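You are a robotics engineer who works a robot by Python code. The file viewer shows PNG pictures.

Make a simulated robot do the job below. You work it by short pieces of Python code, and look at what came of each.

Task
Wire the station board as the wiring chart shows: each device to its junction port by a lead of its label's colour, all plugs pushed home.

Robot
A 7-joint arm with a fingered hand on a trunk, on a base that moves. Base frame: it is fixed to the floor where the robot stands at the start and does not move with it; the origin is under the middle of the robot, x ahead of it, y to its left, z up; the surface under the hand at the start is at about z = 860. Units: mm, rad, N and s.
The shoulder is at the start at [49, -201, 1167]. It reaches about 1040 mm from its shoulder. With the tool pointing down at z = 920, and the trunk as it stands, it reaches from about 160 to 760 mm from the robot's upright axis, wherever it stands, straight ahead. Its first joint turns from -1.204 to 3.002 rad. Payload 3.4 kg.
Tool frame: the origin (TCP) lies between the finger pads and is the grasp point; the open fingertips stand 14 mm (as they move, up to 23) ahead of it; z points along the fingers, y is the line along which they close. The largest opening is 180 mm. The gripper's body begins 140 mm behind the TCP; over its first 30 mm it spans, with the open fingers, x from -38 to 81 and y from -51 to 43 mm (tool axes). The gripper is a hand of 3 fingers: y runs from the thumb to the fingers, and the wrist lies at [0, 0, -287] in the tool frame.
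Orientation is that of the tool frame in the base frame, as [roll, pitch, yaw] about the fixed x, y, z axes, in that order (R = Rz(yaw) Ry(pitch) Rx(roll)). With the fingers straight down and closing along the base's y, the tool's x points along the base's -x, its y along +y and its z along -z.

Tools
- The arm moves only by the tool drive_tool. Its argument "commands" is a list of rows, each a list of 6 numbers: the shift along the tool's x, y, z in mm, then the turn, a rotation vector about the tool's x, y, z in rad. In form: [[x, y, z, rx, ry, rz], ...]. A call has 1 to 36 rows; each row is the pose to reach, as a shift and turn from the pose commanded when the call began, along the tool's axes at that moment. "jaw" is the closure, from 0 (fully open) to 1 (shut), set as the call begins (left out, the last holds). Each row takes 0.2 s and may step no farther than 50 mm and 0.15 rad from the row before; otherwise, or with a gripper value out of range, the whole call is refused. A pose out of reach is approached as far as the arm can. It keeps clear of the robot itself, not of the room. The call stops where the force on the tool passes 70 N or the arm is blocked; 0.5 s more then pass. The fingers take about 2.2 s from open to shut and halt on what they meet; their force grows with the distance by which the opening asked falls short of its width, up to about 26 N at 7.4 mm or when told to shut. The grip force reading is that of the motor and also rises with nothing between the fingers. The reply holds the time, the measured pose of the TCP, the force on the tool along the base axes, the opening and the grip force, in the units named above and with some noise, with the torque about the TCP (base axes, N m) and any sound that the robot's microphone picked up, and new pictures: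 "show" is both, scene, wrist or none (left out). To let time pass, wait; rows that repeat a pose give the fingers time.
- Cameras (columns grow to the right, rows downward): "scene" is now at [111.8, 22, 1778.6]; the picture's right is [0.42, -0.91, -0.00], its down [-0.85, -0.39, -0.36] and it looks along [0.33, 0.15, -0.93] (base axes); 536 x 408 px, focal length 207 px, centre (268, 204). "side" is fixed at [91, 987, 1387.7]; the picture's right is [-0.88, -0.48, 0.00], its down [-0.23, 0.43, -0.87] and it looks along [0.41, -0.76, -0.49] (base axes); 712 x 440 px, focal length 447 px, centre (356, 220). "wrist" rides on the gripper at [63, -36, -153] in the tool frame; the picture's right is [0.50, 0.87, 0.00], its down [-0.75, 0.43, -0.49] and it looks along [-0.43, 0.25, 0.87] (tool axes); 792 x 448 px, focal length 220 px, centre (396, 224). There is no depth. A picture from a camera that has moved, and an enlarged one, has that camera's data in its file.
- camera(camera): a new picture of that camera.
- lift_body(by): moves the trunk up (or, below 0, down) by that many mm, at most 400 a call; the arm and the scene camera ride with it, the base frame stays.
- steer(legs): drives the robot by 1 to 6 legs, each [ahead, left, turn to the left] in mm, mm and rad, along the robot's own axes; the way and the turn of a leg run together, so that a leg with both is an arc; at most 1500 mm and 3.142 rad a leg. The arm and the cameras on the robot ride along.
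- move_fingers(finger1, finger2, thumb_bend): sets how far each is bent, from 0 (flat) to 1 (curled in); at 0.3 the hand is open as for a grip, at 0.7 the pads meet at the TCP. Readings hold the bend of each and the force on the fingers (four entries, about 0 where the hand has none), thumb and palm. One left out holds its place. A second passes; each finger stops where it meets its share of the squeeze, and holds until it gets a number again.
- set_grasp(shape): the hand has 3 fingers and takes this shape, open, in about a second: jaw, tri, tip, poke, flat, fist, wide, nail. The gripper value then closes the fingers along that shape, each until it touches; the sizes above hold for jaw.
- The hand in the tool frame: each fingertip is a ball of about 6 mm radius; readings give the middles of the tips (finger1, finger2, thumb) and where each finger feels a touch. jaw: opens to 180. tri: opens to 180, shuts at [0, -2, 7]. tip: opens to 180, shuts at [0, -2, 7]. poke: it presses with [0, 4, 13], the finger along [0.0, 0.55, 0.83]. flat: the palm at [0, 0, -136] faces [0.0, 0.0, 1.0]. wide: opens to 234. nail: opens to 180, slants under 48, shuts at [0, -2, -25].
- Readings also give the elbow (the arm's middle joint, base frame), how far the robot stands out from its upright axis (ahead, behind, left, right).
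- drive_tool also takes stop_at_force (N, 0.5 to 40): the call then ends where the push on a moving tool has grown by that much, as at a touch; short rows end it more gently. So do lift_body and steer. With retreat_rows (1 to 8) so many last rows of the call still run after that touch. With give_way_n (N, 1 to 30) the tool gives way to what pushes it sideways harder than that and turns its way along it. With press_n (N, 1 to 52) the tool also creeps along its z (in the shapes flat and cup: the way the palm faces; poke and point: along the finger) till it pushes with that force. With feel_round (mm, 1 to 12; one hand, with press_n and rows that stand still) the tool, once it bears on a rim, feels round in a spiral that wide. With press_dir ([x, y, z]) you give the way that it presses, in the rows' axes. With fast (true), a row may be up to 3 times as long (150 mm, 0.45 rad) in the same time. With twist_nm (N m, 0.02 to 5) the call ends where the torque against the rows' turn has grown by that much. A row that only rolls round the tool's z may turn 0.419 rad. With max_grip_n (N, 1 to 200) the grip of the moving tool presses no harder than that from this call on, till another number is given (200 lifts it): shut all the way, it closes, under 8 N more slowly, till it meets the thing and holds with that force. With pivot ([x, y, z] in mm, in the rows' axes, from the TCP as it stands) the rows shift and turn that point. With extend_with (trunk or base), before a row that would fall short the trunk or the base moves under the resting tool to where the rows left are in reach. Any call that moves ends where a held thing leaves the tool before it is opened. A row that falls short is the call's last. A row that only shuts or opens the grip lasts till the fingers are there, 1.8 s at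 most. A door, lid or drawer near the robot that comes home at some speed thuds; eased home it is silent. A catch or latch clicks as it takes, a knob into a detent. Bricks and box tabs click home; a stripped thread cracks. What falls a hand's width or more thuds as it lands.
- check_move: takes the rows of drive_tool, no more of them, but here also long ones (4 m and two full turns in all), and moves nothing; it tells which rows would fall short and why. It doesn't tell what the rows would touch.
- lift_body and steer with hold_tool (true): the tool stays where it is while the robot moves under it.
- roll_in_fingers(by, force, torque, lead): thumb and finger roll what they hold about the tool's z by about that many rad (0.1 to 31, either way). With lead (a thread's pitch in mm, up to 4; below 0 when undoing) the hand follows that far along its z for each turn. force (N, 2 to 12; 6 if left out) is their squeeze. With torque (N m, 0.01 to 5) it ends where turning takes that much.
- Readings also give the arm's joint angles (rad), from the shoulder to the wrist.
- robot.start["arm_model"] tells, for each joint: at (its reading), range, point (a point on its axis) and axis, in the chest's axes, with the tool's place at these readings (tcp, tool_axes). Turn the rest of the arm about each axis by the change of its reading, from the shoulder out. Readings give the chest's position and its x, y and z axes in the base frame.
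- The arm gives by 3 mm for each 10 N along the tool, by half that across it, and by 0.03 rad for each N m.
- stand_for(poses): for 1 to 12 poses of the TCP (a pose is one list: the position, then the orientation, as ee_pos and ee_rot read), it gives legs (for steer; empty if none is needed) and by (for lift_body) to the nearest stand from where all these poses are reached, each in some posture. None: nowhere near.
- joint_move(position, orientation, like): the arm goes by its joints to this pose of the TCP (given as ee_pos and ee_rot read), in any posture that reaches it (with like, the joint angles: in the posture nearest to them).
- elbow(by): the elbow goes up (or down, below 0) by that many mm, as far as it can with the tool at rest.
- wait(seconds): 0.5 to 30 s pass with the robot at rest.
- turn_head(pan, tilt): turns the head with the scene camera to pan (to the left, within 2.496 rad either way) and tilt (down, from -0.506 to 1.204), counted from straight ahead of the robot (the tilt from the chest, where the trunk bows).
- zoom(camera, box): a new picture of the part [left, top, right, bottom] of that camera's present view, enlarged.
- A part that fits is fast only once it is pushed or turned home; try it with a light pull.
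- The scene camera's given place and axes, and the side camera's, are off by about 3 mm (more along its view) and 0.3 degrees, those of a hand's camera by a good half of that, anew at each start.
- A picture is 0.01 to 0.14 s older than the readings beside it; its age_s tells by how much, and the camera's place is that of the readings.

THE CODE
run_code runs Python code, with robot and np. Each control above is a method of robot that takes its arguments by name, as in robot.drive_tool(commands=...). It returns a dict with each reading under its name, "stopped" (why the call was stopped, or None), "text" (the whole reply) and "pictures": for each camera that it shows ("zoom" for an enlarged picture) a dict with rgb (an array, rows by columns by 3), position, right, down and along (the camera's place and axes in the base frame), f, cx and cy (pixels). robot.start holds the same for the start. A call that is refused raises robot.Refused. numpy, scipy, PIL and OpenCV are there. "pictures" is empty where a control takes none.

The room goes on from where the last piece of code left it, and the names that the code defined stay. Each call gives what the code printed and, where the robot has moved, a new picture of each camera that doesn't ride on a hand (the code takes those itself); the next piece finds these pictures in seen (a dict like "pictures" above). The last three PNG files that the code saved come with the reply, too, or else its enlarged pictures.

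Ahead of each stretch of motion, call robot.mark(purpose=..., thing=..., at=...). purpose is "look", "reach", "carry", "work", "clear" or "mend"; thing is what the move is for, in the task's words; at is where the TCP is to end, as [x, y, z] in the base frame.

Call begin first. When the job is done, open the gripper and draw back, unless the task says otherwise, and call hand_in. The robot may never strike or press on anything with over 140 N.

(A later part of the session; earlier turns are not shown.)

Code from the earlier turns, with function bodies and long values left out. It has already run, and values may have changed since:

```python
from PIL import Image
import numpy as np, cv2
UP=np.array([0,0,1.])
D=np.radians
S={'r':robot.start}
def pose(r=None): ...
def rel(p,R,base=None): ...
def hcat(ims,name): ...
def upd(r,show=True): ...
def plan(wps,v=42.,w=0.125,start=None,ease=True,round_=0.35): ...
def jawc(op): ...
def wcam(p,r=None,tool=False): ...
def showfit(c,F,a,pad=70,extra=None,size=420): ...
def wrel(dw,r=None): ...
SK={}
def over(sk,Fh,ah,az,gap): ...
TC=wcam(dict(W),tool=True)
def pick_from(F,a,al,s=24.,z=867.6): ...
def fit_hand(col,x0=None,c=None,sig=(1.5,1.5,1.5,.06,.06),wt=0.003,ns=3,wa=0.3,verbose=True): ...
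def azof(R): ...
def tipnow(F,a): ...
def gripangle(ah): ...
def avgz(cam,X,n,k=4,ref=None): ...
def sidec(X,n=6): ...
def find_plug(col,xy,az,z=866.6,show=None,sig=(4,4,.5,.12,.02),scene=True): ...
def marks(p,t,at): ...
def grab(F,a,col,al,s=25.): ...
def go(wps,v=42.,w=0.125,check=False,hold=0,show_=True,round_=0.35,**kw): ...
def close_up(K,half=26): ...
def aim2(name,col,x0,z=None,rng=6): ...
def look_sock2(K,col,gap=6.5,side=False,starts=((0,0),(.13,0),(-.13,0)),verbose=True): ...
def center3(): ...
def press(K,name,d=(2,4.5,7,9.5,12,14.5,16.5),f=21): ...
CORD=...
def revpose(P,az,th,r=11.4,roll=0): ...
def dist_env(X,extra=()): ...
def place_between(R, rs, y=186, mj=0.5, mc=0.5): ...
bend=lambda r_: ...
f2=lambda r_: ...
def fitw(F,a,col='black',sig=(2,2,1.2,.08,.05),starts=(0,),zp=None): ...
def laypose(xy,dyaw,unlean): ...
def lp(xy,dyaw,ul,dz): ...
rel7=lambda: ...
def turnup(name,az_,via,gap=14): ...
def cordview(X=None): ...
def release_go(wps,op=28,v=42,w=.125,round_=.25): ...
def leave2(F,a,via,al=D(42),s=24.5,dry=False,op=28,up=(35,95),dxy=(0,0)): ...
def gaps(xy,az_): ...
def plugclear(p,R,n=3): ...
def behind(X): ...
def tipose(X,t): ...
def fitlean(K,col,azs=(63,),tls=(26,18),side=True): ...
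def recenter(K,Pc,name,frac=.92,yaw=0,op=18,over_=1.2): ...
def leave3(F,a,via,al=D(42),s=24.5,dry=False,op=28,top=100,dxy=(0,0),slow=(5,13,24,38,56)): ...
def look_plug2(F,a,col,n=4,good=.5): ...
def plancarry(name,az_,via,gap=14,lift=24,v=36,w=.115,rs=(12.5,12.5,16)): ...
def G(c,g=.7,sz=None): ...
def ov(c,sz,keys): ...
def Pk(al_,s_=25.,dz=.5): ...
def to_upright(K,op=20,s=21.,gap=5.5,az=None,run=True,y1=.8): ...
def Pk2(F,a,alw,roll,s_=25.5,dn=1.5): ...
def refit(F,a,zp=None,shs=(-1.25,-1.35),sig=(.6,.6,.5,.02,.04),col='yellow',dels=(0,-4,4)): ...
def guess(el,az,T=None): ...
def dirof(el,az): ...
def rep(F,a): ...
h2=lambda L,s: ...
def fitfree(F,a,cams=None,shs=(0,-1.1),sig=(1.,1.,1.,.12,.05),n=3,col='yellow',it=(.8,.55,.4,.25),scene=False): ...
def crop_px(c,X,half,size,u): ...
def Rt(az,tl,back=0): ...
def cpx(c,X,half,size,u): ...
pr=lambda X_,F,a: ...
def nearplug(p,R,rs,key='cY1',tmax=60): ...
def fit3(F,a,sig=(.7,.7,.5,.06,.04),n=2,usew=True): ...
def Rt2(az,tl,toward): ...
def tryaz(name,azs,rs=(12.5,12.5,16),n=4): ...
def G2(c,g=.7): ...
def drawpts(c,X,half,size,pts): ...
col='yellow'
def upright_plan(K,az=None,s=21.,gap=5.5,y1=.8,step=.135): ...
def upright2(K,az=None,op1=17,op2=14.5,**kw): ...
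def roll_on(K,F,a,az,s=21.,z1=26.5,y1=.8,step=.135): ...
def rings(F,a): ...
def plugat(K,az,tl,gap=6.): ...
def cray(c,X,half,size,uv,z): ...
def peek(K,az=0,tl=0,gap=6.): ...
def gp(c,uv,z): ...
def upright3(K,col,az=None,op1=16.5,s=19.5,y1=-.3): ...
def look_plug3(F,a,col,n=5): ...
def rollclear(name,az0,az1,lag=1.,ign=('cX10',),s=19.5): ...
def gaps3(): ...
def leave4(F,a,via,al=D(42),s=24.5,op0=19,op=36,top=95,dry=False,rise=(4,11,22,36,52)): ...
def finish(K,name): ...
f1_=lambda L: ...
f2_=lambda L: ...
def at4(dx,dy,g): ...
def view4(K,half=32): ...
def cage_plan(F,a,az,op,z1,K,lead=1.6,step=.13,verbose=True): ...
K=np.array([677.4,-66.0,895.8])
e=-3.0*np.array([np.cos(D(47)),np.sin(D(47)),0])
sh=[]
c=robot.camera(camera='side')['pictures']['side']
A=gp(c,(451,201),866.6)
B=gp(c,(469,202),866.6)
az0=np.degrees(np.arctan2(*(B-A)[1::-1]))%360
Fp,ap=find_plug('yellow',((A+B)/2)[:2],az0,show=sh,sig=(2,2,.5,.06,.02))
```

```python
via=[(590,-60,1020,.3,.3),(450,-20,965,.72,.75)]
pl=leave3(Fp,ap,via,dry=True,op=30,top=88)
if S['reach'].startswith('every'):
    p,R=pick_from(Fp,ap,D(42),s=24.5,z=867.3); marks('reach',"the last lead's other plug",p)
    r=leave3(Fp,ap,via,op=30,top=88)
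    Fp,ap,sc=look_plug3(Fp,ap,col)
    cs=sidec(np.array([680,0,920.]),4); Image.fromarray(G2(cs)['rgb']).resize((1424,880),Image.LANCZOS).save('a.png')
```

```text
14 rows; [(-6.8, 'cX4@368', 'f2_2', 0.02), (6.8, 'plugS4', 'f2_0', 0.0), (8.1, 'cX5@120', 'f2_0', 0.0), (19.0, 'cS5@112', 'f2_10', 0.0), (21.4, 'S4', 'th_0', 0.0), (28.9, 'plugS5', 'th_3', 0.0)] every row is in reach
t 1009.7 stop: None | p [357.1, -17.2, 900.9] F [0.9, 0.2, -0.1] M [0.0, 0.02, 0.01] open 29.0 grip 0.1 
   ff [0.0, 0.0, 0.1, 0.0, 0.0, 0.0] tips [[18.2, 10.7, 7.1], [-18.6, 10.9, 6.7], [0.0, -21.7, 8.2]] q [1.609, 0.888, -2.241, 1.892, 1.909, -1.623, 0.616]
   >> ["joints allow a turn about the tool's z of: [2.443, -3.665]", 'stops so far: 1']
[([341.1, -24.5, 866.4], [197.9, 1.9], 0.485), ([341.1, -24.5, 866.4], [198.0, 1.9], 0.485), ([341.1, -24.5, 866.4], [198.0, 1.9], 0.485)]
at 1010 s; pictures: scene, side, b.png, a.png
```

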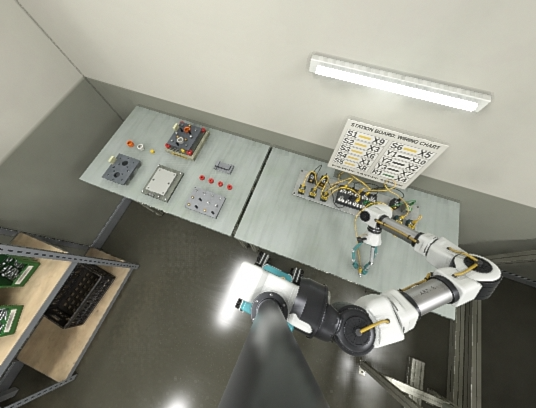

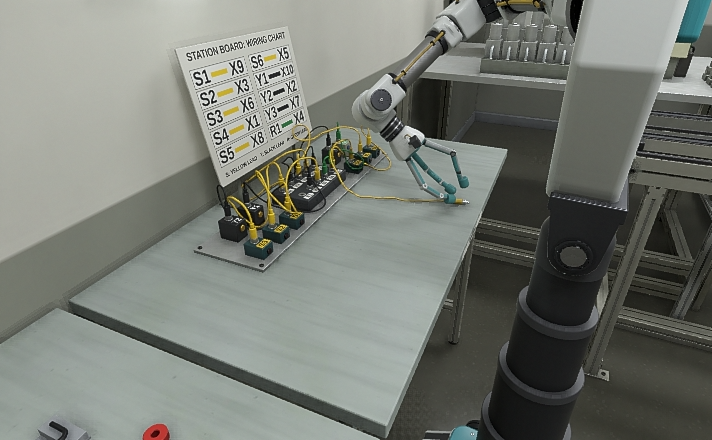

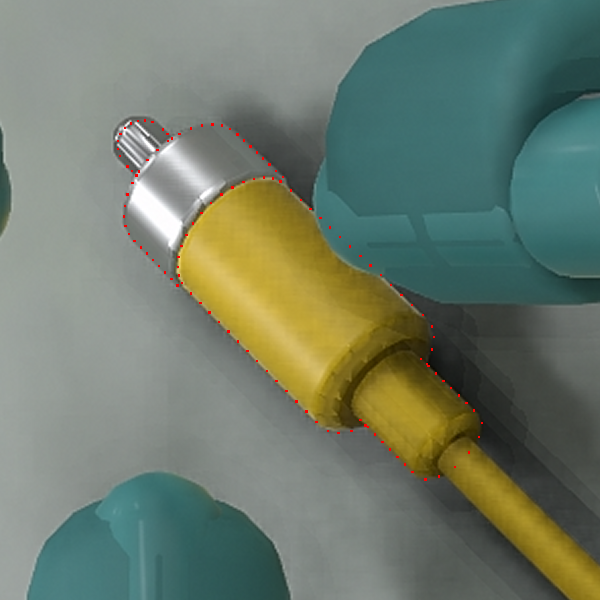

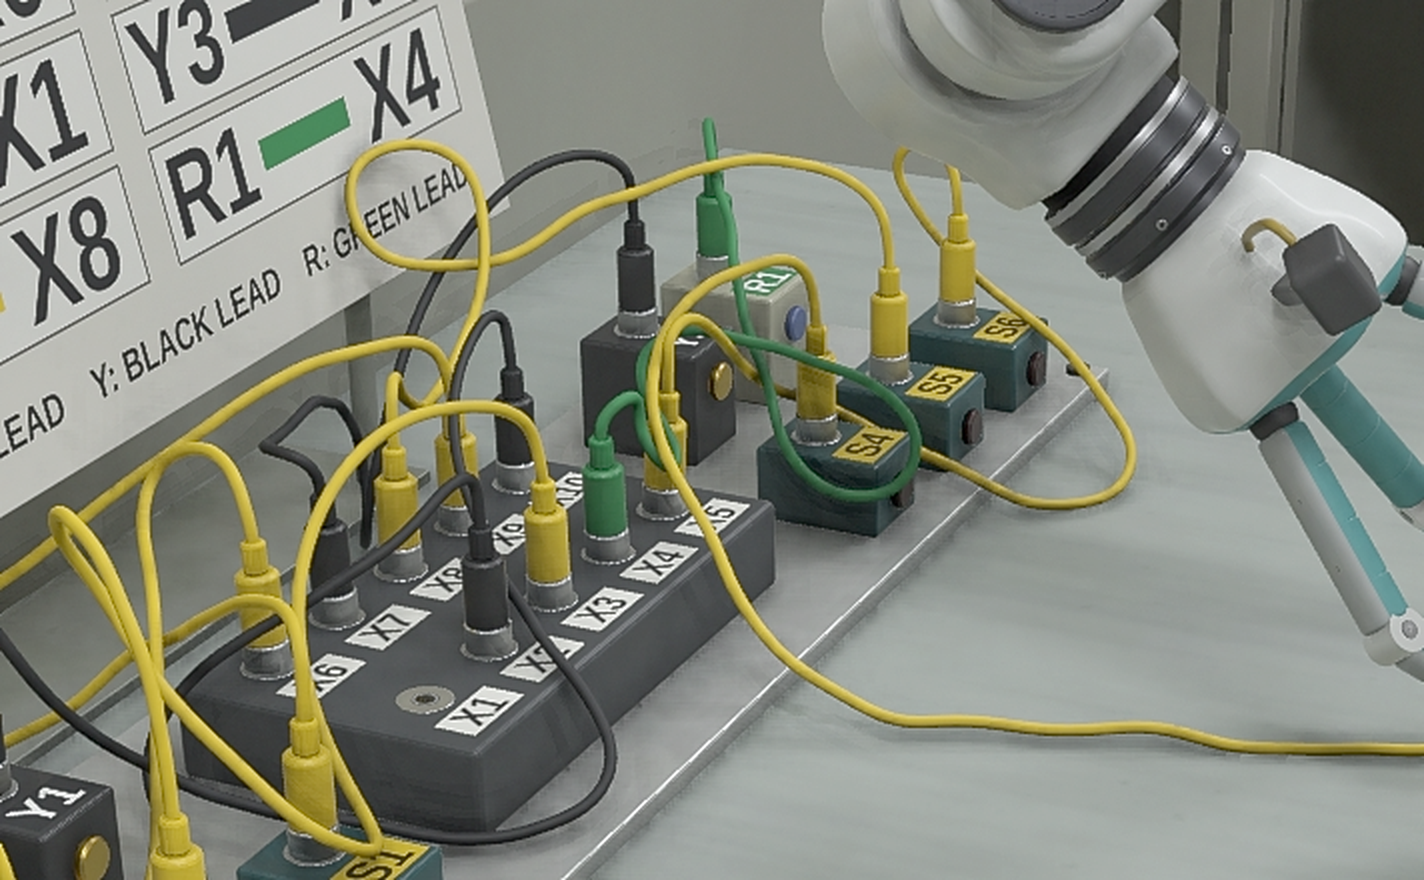

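```python
xh,Fh,ah,ga=grab(Fp,ap,col,D(42),s=24.5)
Fh_,ah_=Fh,ah
CORD['cS1']=[[653,272,937],[654,271,949],[658,266,958],[668,258,958],[690,245,948],[720,232,935],[760,225,915],[802,231,873]]
tryaz('X1',[110,125,140,155,170,185,200,215,230,245],n=5)
for az_ in (130,150,170,190,210,230):
    p,R=over(SK['X1'],Fh,ah,D(az_),-4); print(az_,plugclear(p,R,3),plugclear(p+UP*25,R,2))
```

```text
t 1012.8 stop: stopped in row 13: the force on the tool changed by as much as was asked; the commanded pose now lies on the row's line, as far along as the tool got | p [349.4, -21.3, 877.3] F [1.4, -0.1, 1.6] M [-0.02, 0.01, 0.03] open 17.2 grip 0.1 
   ff [1.2, 1.2, 0.0, 0.1, 0.0, 0.0] tips [[14.6, 6.5, 7.0], [-13.3, 7.4, 6.4], [0.2, -16.0, 7.9]] q [1.504, 0.911, -2.173, 1.883, 1.827, -1.632, 0.609]
   >> ['touch: [[11.9, 9.8, 14.5], [-10.8, 9.8, 15.4], -]', "joints allow a turn about the tool's z of: [2.443, -3.491]", 'stops so far: 1', "stopped in row 13: the force on the tool changed by as much as was asked; the commanded pose now lies on the row's line, as far along as the tool got"]
tips [[344.1, -7.6, 867.8], [353.7, -33.9, 867.5]]
t 1013.8 stop: None | p [349.1, -21.5, 877.2] F [-0.2, -1.1, 2.0] M [-0.03, 0.01, 0.0] open 8.8 grip 6.6 
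   ff [5.9, 6.6, 0.1, 0.1, 0.0, 0.2] tips [[10.8, 6.6, 9.4], [-10.9, 5.6, 9.5], [0.2, -16.0, 7.9]] q [1.504, 0.911, -2.173, 1.883, 1.827, -1.632, 0.609]
   >> ['mean force: [0.78, -0.11, 2.15]', 'touch: [[7.4, 6.2, 10.6], [-8.4, 6.3, 11.2], -]', 'stops so far: 1']
[[343.3, -12.0, 866.0], [349.3, -32.9, 866.7]]
hand fit [-0.84  5.86 11.15] yaw/al [ 0.05 42.05] s_pinch 25.4 high 1.0 sc 0.394 tip [ -0.81 -16.58  36.03] others [([-3.7, 34.5], 0.343)]
grip angle (20.2, 21.7)
110 every seat [(-4.1, 'cX2@72', 'f1_2'), (-3.8, 'plugS1', 'th_10'), (-3.2, 'cS1@4', 'th_11'), (0.0, 'cX3@124', 'f1_4'), (19.9, 'cY1@140', 'th_4')] 
      up [(7.1, 'cX2@68', 'f1_2'), (7.2, 'cX6@16', 'f1_6'), (12.1, 'plugX6', 'f1_4')]
125 every seat [(-3.5, 'cX3@132', 'f1_4'), (0.1, 'cX2@72', 'f1_1'), (15.6, 'plugS1', 'th_10'), (19.7, 'cS1@0', 'th_10'), (23.0, 'cY1@152', 'th_4')] 
      up [(2.0, 'cX2@72', 'f1_2'), (4.6, 'cX6@16', 'f1_6'), (7.4, 'plugX2', 'f2_3')]
140 every seat [(-5.1, 'cX3@140', 'f1_4'), (4.3, 'cX2@72', 'f1_1'), (19.8, 'cS1@68', 'f1_5'), (21.5, 'plugX2', 'f2_1'), (26.3, 'cY1@164', 'th_3')] 
      up [(-4.0, 'cX2@76', 'f1_2'), (1.1, 'plugX2', 'f2_3'), (9.7, 'cX3@116', 'f1_6')]
155 every seat [(-0.0, 'cX3@144', 'f1_4'), (8.2, 'cX2@68', 'f1_1'), (17.3, 'plugX2', 'f2_2'), (19.6, 'cS1@60', 'f1_5'), (30.0, 'cY1@180', 'th_3')] 
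      up [(-6.0, 'cX2@80', 'f1_2'), (-1.7, 'cX3@52', 'f2_8'), (-1.3, 'plugX2', 'f2_3')]
170 every seat [(7.6, 'cX3@148', 'f1_4'), (7.9, 'cX2@24', 'f2_4'), (12.7, 'plugX2', 'f2_2'), (22.6, 'cS1@56', 'f1_5'), (33.6, 'cY1@188', 'th_3')] 
      up [(-4.6, 'cX3@56', 'f2_8'), (0.0, 'cX2@80', 'f1_2'), (2.3, 'plugX2', 'f2_3')]
185 every seat [(-0.0, 'cX2@20', 'f2_5'), (9.0, 'plugX2', 'f2_3'), (15.8, 'cX3@148', 'f1_4'), (28.4, 'cS1@48', 'f1_5'), (36.0, 'cX10@164', 'f2_2')] 
      up [(-3.4, 'cX3@144', 'f1_5'), (6.4, 'cX2@76', 'f1_2'), (9.1, 'plugX2', 'f2_3')]
200 every seat [(-6.5, 'cX2@20', 'f2_5'), (7.1, 'plugX2', 'f2_3'), (7.9, 'cX3@56', 'f2_7'), (30.5, 'cX10@200', 'th_3'), (36.3, 'cS1@44', 'f1_5')] 
      up [(-5.3, 'cX3@152', 'f1_5'), (10.4, 'cX2@52', 'f2_2'), (12.2, 'cS1@64', 'f1_5')]
215 every seat [(-2.4, 'cX3@56', 'f2_8'), (-2.1, 'cX2@28', 'f2_4'), (8.5, 'plugX2', 'f2_3'), (23.8, 'cX10@192', 'th_3'), (39.6, 'plugX3', 'f2_6')] 
      up [(4.2, 'cX3@156', 'f1_5'), (9.7, 'cX2@56', 'f2_2'), (15.6, 'cS1@52', 'f1_6')]
230 every seat [(-6.6, 'cX3@60', 'f2_8'), (1.6, 'cX2@40', 'f2_3'), (12.4, 'plugX2', 'f2_2'), (16.6, 'cX10@180', 'th_4'), (34.1, 'plugX7', 'f2_5')] 
      up [(7.1, 'cX2@68', 'f2_2'), (7.2, 'cX6@16', 'f2_6'), (12.0, 'plugX6', 'f2_4')]
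245 every seat [(1.3, 'cX3@72', 'f2_7'), (2.6, 'cX2@48', 'f2_2'), (6.4, 'plugX2', 'th_2'), (9.6, 'cX10@168', 'th_4'), (24.3, 'plugX3', 'th_8')] 
      up [(2.0, 'cX2@72', 'f2_2'), (4.6, 'cX6@16', 'f2_6'), (9.8, 'plugX2', 'th_2')]
130 [(-3.2, 'J', 0), (5.3, 'cX2@56', 6), (25.6, 'plugX2', 1)] [(2.0, 'cX2@56', 3), (15.4, 'cX3@106', 5)]
150 [(-3.2, 'J', 0), (5.3, 'cX2@56', 6), (25.6, 'plugX2', 1)] [(2.0, 'cX2@56', 3), (15.4, 'cX3@106', 5)]
170 [(-3.2, 'J', 0), (5.3, 'cX2@56', 6), (25.6, 'plugX2', 1)] [(2.0, 'cX2@56', 3), (15.4, 'cX3@106', 5)]
190 [(-3.2, 'J', 0), (5.3, 'cX2@56', 6), (25.6, 'plugX2', 1)] [(2.0, 'cX2@56', 3), (15.4, 'cX3@106', 5)]
210 [(-3.2, 'J', 0), (5.3, 'cX2@56', 6), (25.6, 'plugX2', 1)] [(2.0, 'cX2@56', 3), (15.4, 'cX3@106', 5)]
230 [(-3.2, 'J', 0), (5.3, 'cX2@56', 6), (25.6, 'plugX2', 1)] [(2.0, 'cX2@56', 3), (15.4, 'cX3@106', 5)]
at 1014 s; pictures: scene, side, a.png
```

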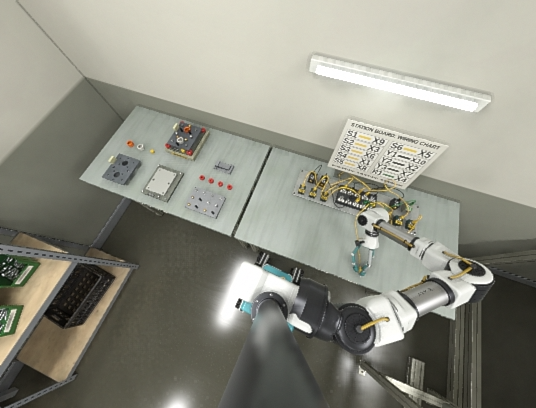

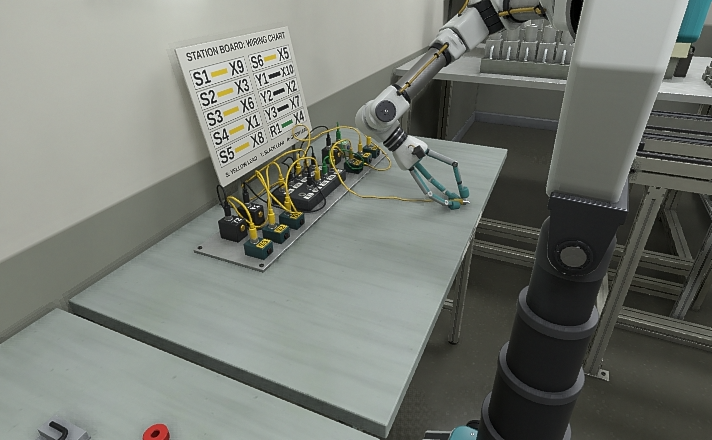

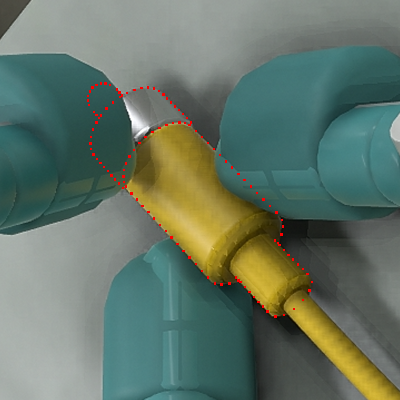

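```python
for az0,az1 in ((135,122),(140,122),(130,120),(145,125),(135,116)): print(az0,az1,rollclear('X1',az0,az1,ign=()))
SK['X1_']=SK['X1']+[-8,-2,0]
wps=plancarry('X1_',138,[(415,10,935,.2,.2),(540,110,995,.6,.62),('r',-28,0,36,.95,.96),('r',-4,0,18,1,1)],gap=16)
print([w[0].round().tolist() for w in wps])
```

```text
135 122 [(-0.4, 'cX6@16', 'f1_7', 'open'), (2.7, 'plugX6', 'f1_5', 'open'), (6.8, 'plugX2', 'f2_3', 'open'), (16.9, 'cX2@40', 'f2_0', 'in40')]
140 122 [(-0.4, 'cX6@16', 'f1_7', 'open'), (2.7, 'plugX6', 'f1_5', 'open'), (6.8, 'plugX2', 'f2_3', 'open'), (16.3, 'cX2@40', 'f2_0', 'in40')]
130 120 [(-0.4, 'cX6@16', 'f1_7', 'open'), (2.8, 'plugX6', 'f1_5', 'open'), (8.0, 'plugX2', 'f2_3', 'open'), (17.5, 'cX2@40', 'f2_0', 'in40')]
145 125 [(0.1, 'cX6@16', 'f1_7', 'open'), (2.8, 'plugX6', 'f1_5', 'open'), (5.1, 'plugX2', 'f2_3', 'open'), (15.7, 'cX2@36', 'f2_0', 'in40')]
135 116 [(0.7, 'cX6@16', 'f1_7', 'open'), (3.6, 'plugX6', 'f1_5', 'open'), (10.3, 'plugX2', 'f2_3', 'open'), (16.9, 'cX2@40', 'f2_0', 'in40')]
seated [(-0.3, 'cX3@140', 'f1_5'), (8.3, 'cX2@64', 'f1_1'), (14.7, 'J', 'th_0'), (24.0, 'cS1@64', 'f1_5'), (24.1, 'plugX2', 'f2_0')] [(-1.2, 'J', 0), (11.7, 'cX2@50', 6), (24.9, 'plugX2', 1)]
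upright [(-3.5, 'cX2@76', 'f1_3'), (4.6, 'cX3@116', 'f1_7'), (4.8, 'plugX2', 'f2_3'), (14.1, 'cX6@16', 'f1_8')]
19 rows; [(8.0, 'cX3@132', 'f1_3', 0.99), (8.4, 'cX2@60', 'f1_0', 0.99), (27.7, 'plugX2', 'f2_0', 0.99), (32.7, 'J', 'th_0', 0.99), (35.1, 'cS1@60', 'f1_4', 0.99)] every row is in reach
plug [(8.4, 'cX2@50', 4), (10.6, 'cX2@48', 3), (28.1, 'cX2@44', 1)]
[[353.0, -20.0, 901.0], [415.0, 10.0, 935.0], [540.0, 110.0, 995.0], [632.0, 192.0, 989.0], [656.0, 192.0, 971.0], [660.0, 192.0, 953.0]]
at 1014 s; pictures: scene, side
```

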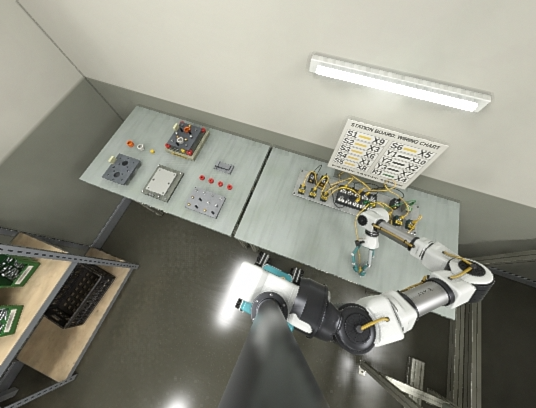

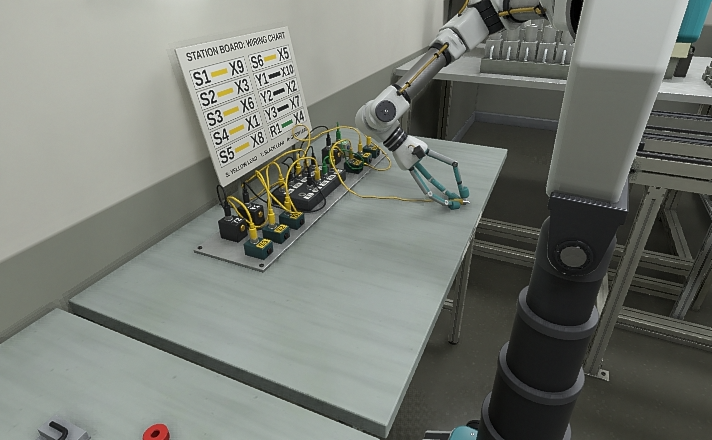

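```python
marks('carry','yellow lead plug to X1',wps[-1][0])
r=go(wps[:1],v=20,w=.1); ga=gripangle(ah); print('grip',ga)
if ga is not None and abs(ga[0])<16:
    r=go(wps[1:],v=36,w=.115); print('grip',gripangle(ah))
    xh,Fh,ah,K=aim2('X1',col,xh); Image.open('a.png').save('c.png')
    cw,cs=cordview(SK['X1'])
else:
    xh_,Fh_2,ah_2,c=fit_hand(col,x0=xh,ns=2); showfit(c,Fh_2,ah_2,size=600,pad=150).save('a.png')
```

```text
t 1014.9 stop: None | p [353.8, -20.5, 901.1] F [0.5, -0.3, 0.0] M [-0.01, -0.01, 0.03] open 9.8 grip 5.6 
   ff [5.9, 5.9, 0.1, 0.0, 0.0, 0.0] tips [[10.8, 6.6, 9.4], [-11.1, 7.7, 8.5], [0.2, -16.0, 7.9]] q [1.559, 0.962, -2.154, 1.958, 1.822, -1.651, 0.637]
   >> ['touch: [[6.8, 6.4, 9.5], [-6.8, 8.0, 10.4], -]', "joints allow a turn about the tool's z of: [2.443, -3.665]", 'stops so far: 1']
grip (9.7, 21.9)
t 1019.1 stop: None | p [659.7, 192.1, 953.7] F [0.4, 0.1, -0.8] M [-0.03, 0.03, -0.03] open 9.8 grip 6.2 
   ff [5.7, 5.7, 0.0, 0.0, 0.0, 0.0] tips [[10.8, 6.6, 9.4], [-11.1, 7.7, 8.5], [0.2, -16.0, 7.9]] q [1.553, 0.459, -2.133, 2.026, 0.785, -1.648, 2.491]
   >> ['touch: [[6.2, 5.5, 8.8], [-6.1, 8.0, 10.2], -]', "joints allow a turn about the tool's z of: [2.094, -5.76]", 'stops so far: 1']
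grip (0.9, 21.9)
hand fit [([-0.1, 7.3, 10.3], [-3.5, 40.2], [-2.2, -14.3, 35.8], 0.489), ([-0.1, 7.3, 10.2], [-3.6, 39.6], [-2.2, -14.0, 36.0], 0.486)]
ring [676.4 182.2 899.3] 1.15 refined [676.34 182.19 899.3 ] radius 8.90 n 85 -> dz 0.8
tip-socket [-8.03 -0.56 18.25] axis [0.01 0.06 1.  ]
at 1019 s; pictures: scene, side, c.png, a.png, b.png
```

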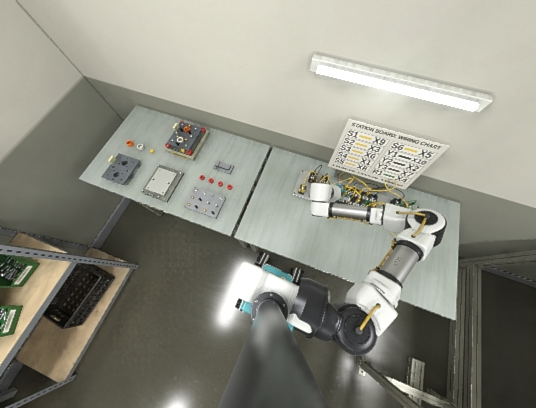

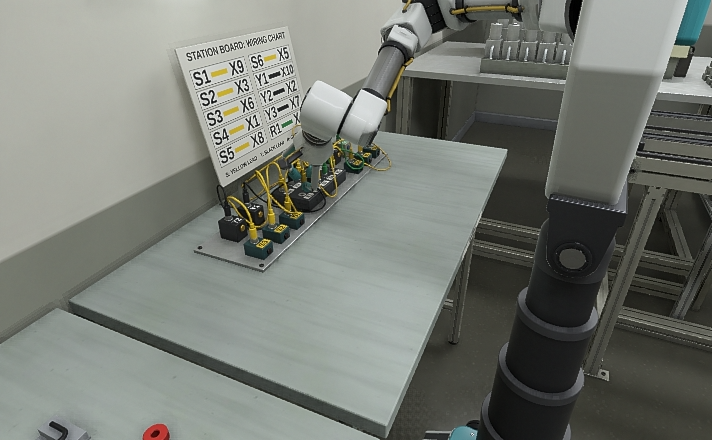

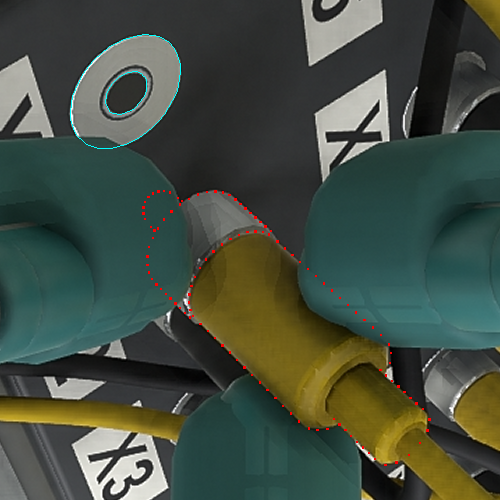

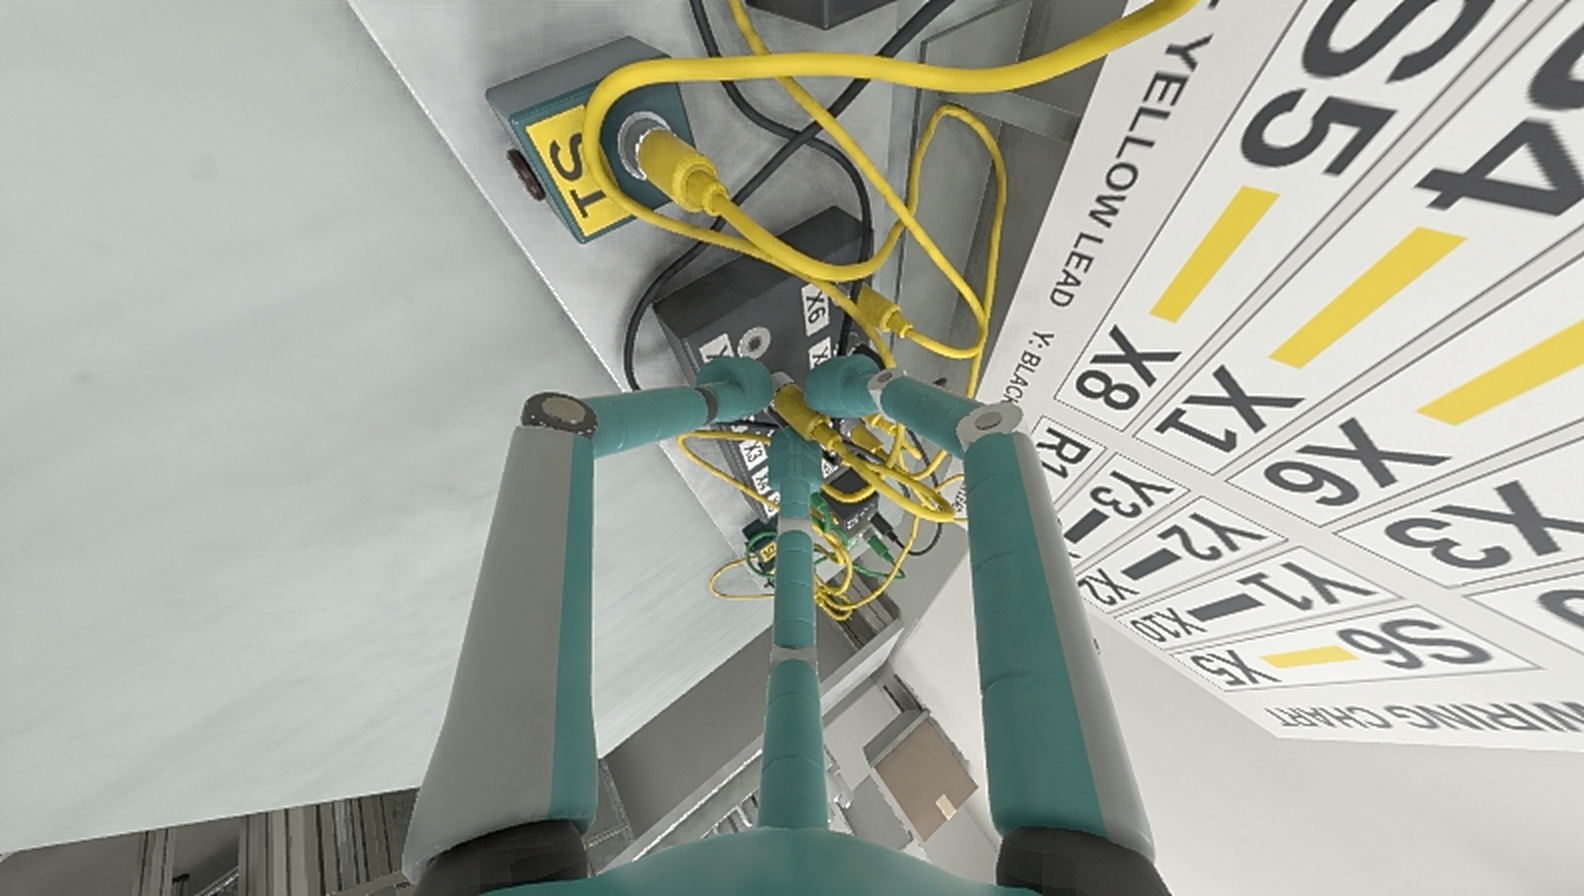

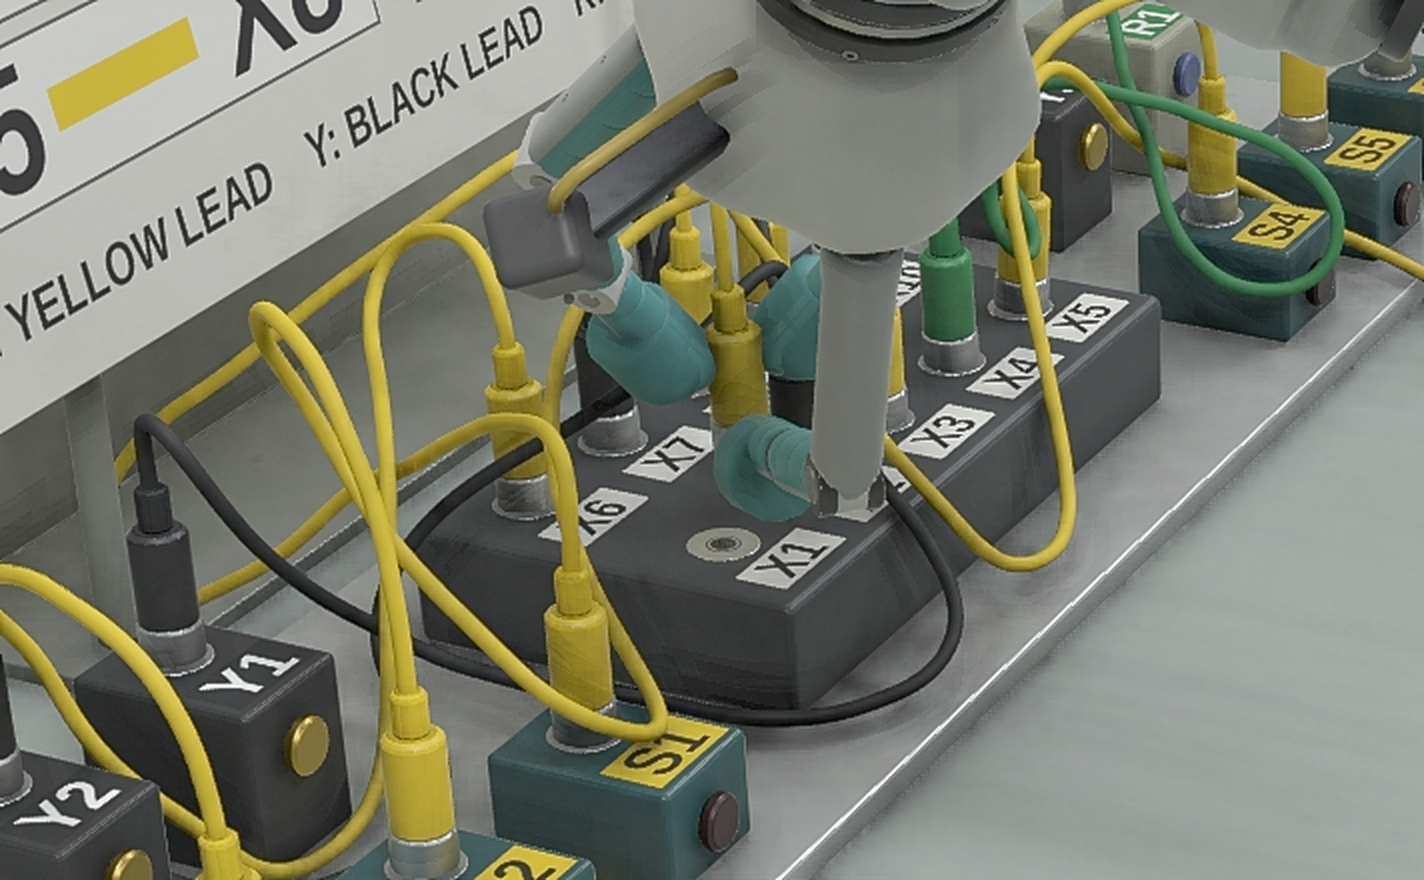

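```python
marks('carry','yellow lead plug into X1',K+UP*30)
az=azof(pose()[1]); p0,R=over(K,Fh,ah,az,0); h=-R[:,1].copy(); h[2]=0; h/=np.linalg.norm(h)
pl=plan([(p0+[-6.5,-.4,11.5],R),(p0+[-1,0,6.5],R),(p0+UP*4.5,R)],v=5,w=.05,ease=False,round_=.2)+[(p0+UP*g+h*.35*max(0,-g-4),R) for g in (2.6,.5,-1.6,-3.7,-5.8,-7.9,-9.3)]
r=upd(robot.drive_tool(commands=[[float(x) for x in rel(*q)] for q in pl],stop_at_force=8)); print('tip-socket (rigid)',tipnow(Fh,ah)-K,gripangle(ah))
F,a,im=look_sock2(K,col,gap=6,side=False,starts=((0,0),)); hcat(im+close_up(K,24),'a.png')
```

```text
t 1021.8 stop: None | p [665.8, 192.0, 929.9] F [-0.3, 1.0, 5.4] M [-0.04, -0.04, -0.02] open 11.3 grip 7.0 
   ff [6.5, 6.3, 0.0, 0.1, 0.0, 0.0] tips [[11.4, 7.8, 9.1], [-11.1, 9.8, 9.3], [0.2, -16.0, 7.9]] q [1.504, 0.483, -2.135, 1.991, 0.716, -1.58, 2.503]
   >> ['touch: [[6.7, 8.5, 8.6], [-7.4, 11.0, 9.8], -]', "joints allow a turn about the tool's z of: [2.094, -5.76]", 'stops so far: 1']
tip-socket (rigid) [-1.34  1.3  -5.92] (9.8, 22.6)
  off [-0.6 -0.3] gap 5.2 tilt [ 1.5 -1.1] neck-K [ 0.6 -1.2 43.2] sc 0.436
at 1022 s; pictures: scene, side, a.png
```

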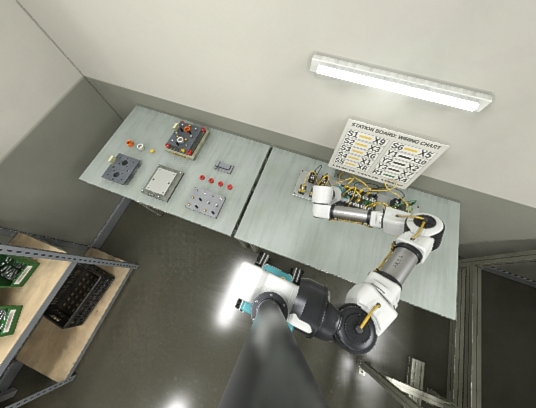

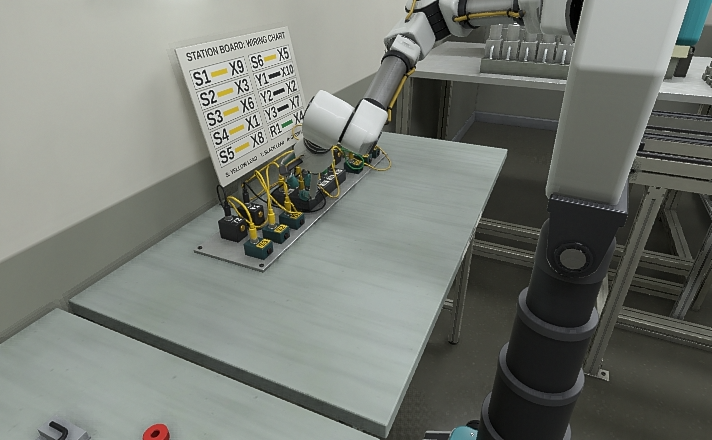

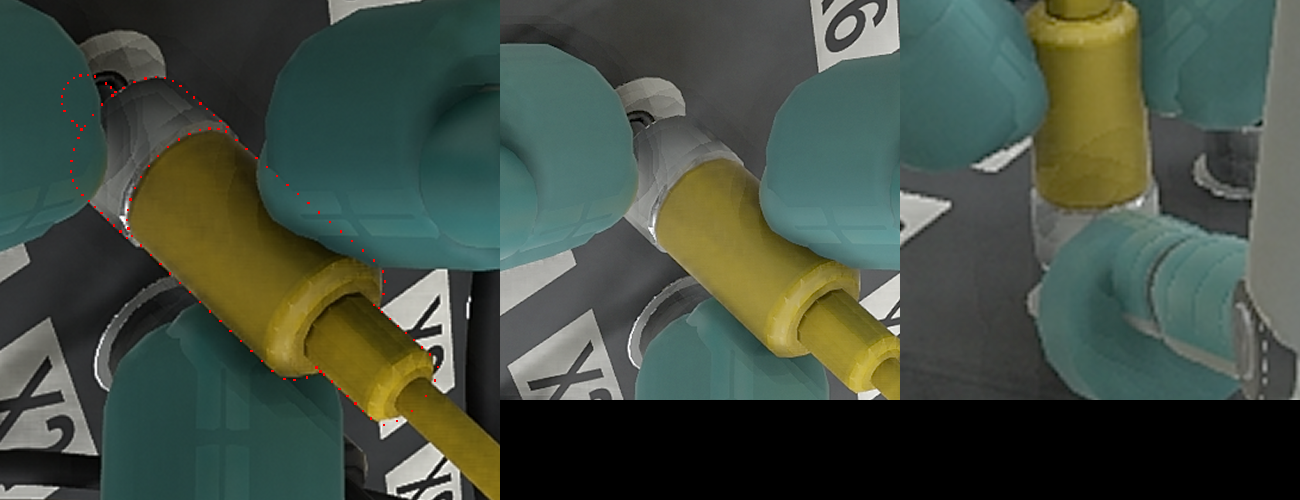

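```python
marks('work','plug in X1: take it upright',K+UP*32)
ok,F,a,az=upright3(K,col,az=D(117),op1=17); print(ok)
if ok:
    pl=roll_on(K+(F+20*a-K)*[.6,.6,0],F,a,az,s=20,z1=25.8,y1=.3); r=upd(robot.drive_tool(commands=[[float(x) for x in rel(*q)] for q in pl])); print(center3()); cw,cs=peek(K)
```

```text
t 1022.9 stop: None | p [672.6, 184.9, 930.9] F [-0.6, 0.8, -1.1] M [0.02, 0.01, 0.03] open 16.6 grip 0.1 
   ff [0.1, 0.0, 0.0, 0.1, 0.1, 0.0] tips [[13.3, 8.2, 8.3], [-12.6, 8.7, 8.1], [-0.7, -15.1, 7.7]] q [1.524, 0.548, -2.042, 1.941, 0.901, -1.457, 2.424]
   >> ["joints allow a turn about the tool's z of: [2.094, -5.585]", 'stops so far: 1']
  off [-0.6 -0.1] gap 5.9 tilt [ 1.2 -2.2] neck-K [ 0.4 -1.7 43.9] sc 0.841
axis pt in tool [-0.09  1.77  7.6 ] (array([0.19, 0.22]), np.float64(15.346460013018177))
True
t 1024.6 stop: None | p [676.9, 182.8, 933.3] F [0.0, 0.3, 0.4] M [-0.02, -0.01, 0.06] open 16.0 grip 0.0 
   ff [0.0, 0.0, 0.0, 0.0, 0.0, 0.0] tips [[13.3, 6.9, 6.8], [-13.3, 8.4, 7.1], [-0.7, -15.1, 7.7]] q [1.494, 0.641, -1.785, 1.676, 1.464, -1.316, 2.154]
   >> ["joints allow a turn about the tool's z of: [0.873, -5.061]", 'stops so far: 1']
(array([-0.42,  0.18]), np.float64(15.279791913157496))
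at 1025 s; pictures: scene, side, b.png, a.png
```

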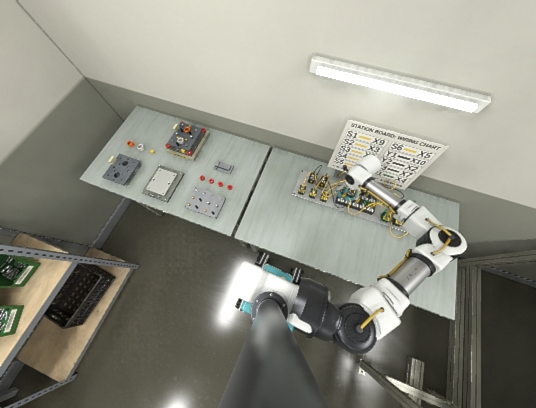

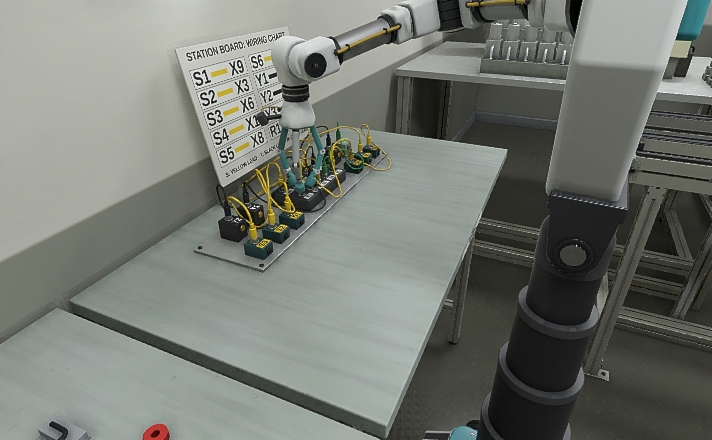

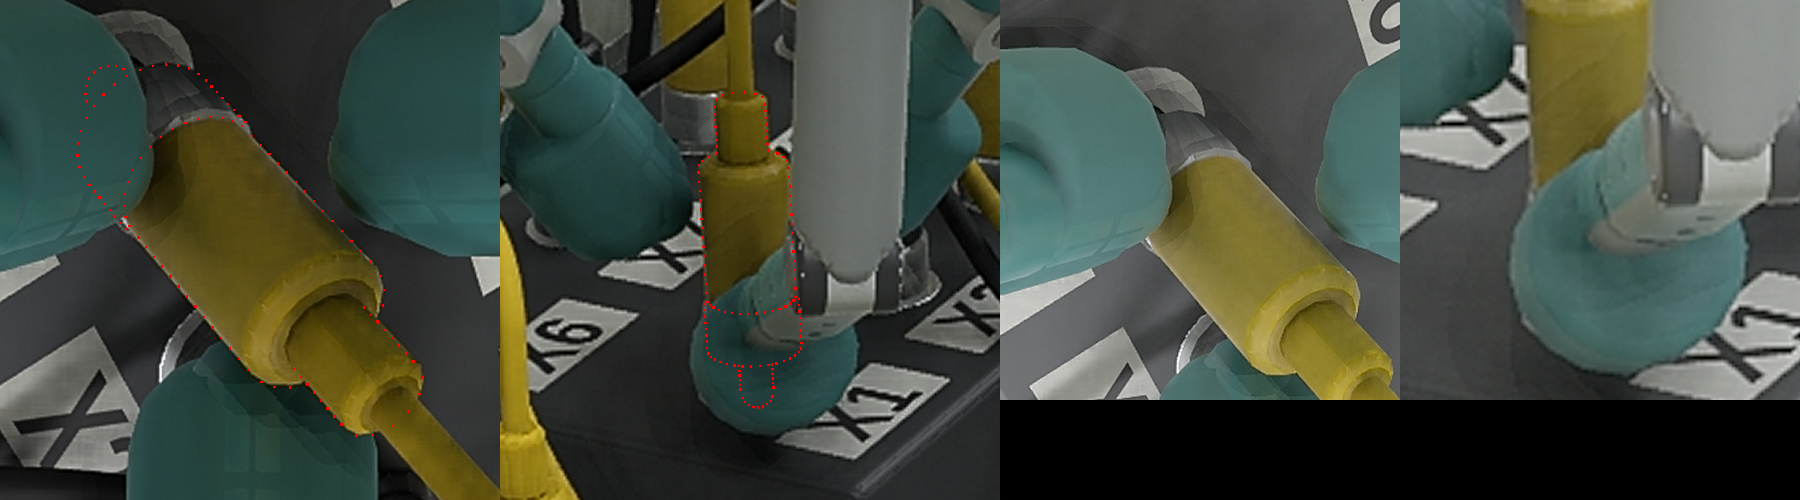

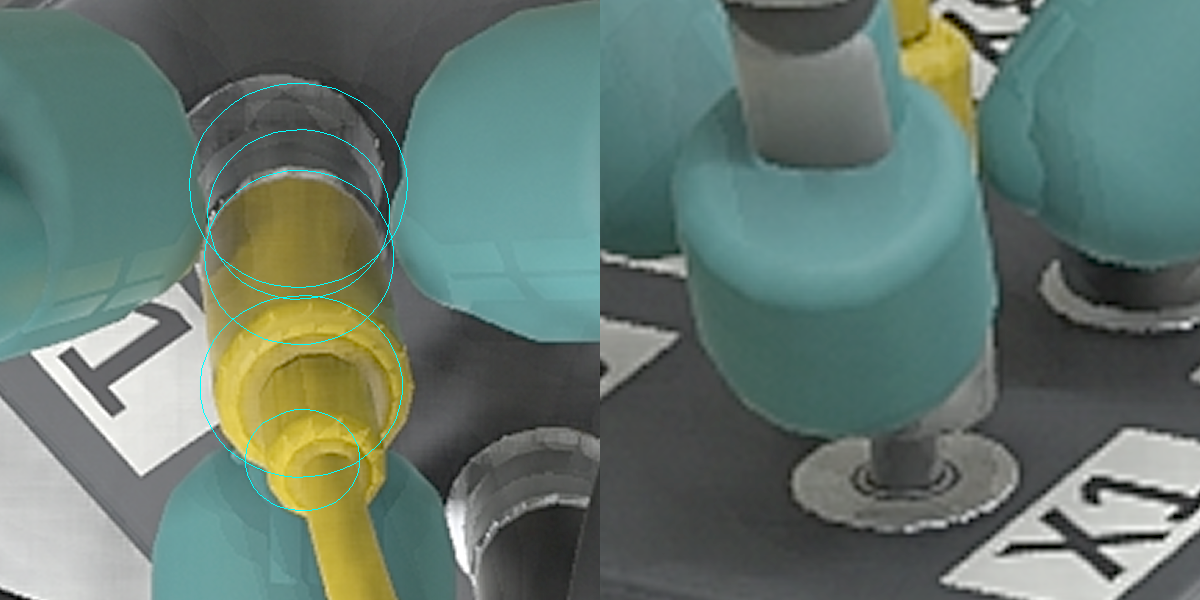

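```python
K=np.array([675.7,183.4,899.3])
r=upd(robot.drive_tool(commands=[wrel([0,0,0])],jaw=jawc(11),max_grip_n=22)); print(center3(),gaps3())
if gaps3().max()<136:
    marks('work','press the yellow plug home in X1',K+UP*26)
    r=upd(robot.drive_tool(commands=[wrel([0,0,0])],jaw=1.0,max_grip_n=22)); print(center3(),gaps3())
    if gaps3().max()<140: press(K,'X1')
cw,cs=peek(K,gap=0)
```

```text
t 1025.9 stop: None | p [677.6, 181.6, 933.0] F [0.1, 0.2, 0.9] M [-0.02, -0.02, 0.02] open 14.7 grip 12.8 
   ff [10.9, 11.2, 0.1, 0.1, 11.6, 0.0] tips [[8.9, 4.0, 5.9], [-9.0, 5.5, 5.7], [0.2, -10.9, 6.1]] q [1.492, 0.641, -1.785, 1.676, 1.463, -1.316, 2.155]
   >> ['mean force: [-0.23, 0.39, -0.11]', 'touch: [[5.3, 3.0, 6.2], [-6.1, 5.1, 5.5], [-0.1, -7.6, 6.3]]', "joints allow a turn about the tool's z of: [0.873, -5.061]", 'stops so far: 1']
(array([-0.49, -0.51]), np.float64(10.416036552207245)) [119. 129. 112.]
t 1026.3 stop: None | p [677.7, 181.6, 932.9] F [1.2, 0.6, -0.7] M [0.01, 0.02, -0.02] open 14.2 grip 21.9 
   ff [18.0, 18.1, 0.1, 0.0, 19.4, 0.1] tips [[8.9, 4.0, 5.9], [-9.0, 5.5, 5.7], [0.1, -9.6, 5.2]] q [1.492, 0.641, -1.785, 1.676, 1.463, -1.316, 2.155]
   >> ['mean force: [0.17, 0.36, 0.08]', 'touch: [[6.8, 3.0, 6.4], [-5.6, 4.6, 6.2], [-0.7, -7.1, 6.3]]', "joints allow a turn about the tool's z of: [0.873, -5.061]", 'stops so far: 1']
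(array([-0.42,  0.38]), np.float64(9.994351417580758)) [128. 124. 108.]
centre [-0.4  0.4] r 10.0 to socket [-1.8  2.3  0. ]
t 1028.4 stop: None | p [676.3, 183.0, 924.1] F [-0.4, -0.3, 17.0] M [-0.1, -0.01, -0.01] open 15.2 grip 21.3 
   ff [21.5, 21.9, 0.0, 0.0, 22.5, 0.0] tips [[8.0, 4.4, 6.5], [-8.0, 6.6, 5.7], [-0.2, -8.4, 4.8]] q [1.499, 0.632, -1.81, 1.667, 1.466, -1.292, 2.155]
   >> ['touch: [[6.0, 2.6, 5.0], [-5.4, 5.5, 6.5], [-0.1, -6.1, 5.2]]', "joints allow a turn about the tool's z of: [0.873, -5.061]", 'heard: snap', 'stops so far: 1']
X1 SNAP
at 1028 s; pictures: scene, side, a.png
```

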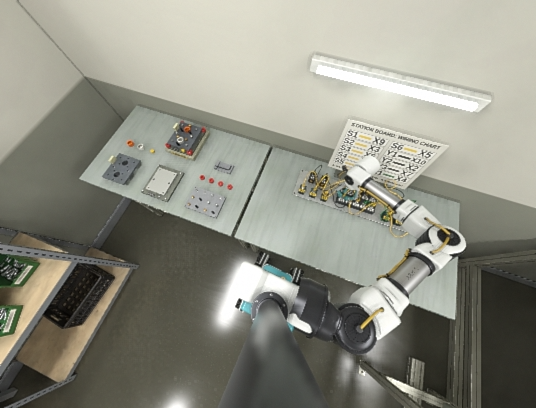

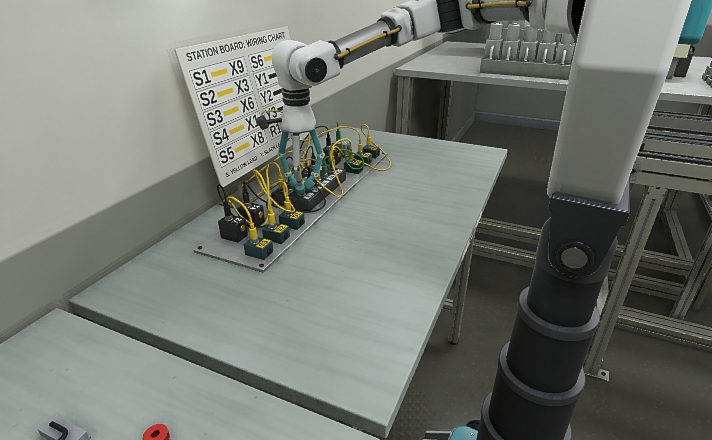

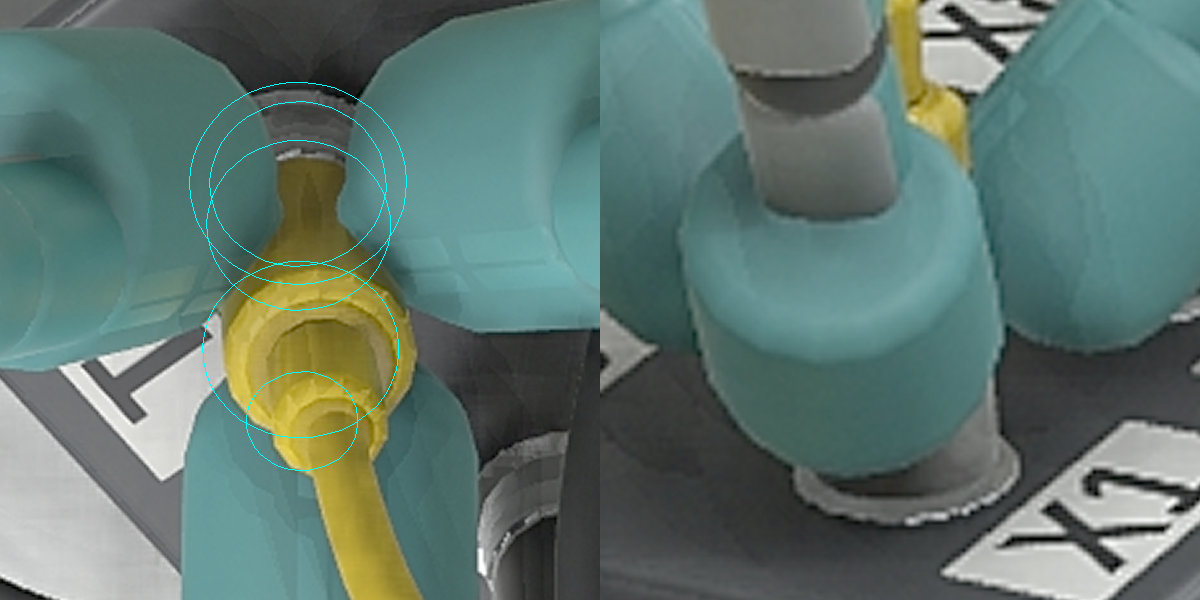

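```python
cw,cs=cordview(K+UP*10)
pp,RR=pose(); cz=wcam(avgz('wrist',RR.T@(K+[20,-10,45]-pp),2,k=2,ref=TC)); Image.fromarray(G2(cz,.7)['rgb']).resize((1584,896),Image.LANCZOS).save('c.png')
```

```text
at 1028 s; pictures: a.png, b.png, c.png
```

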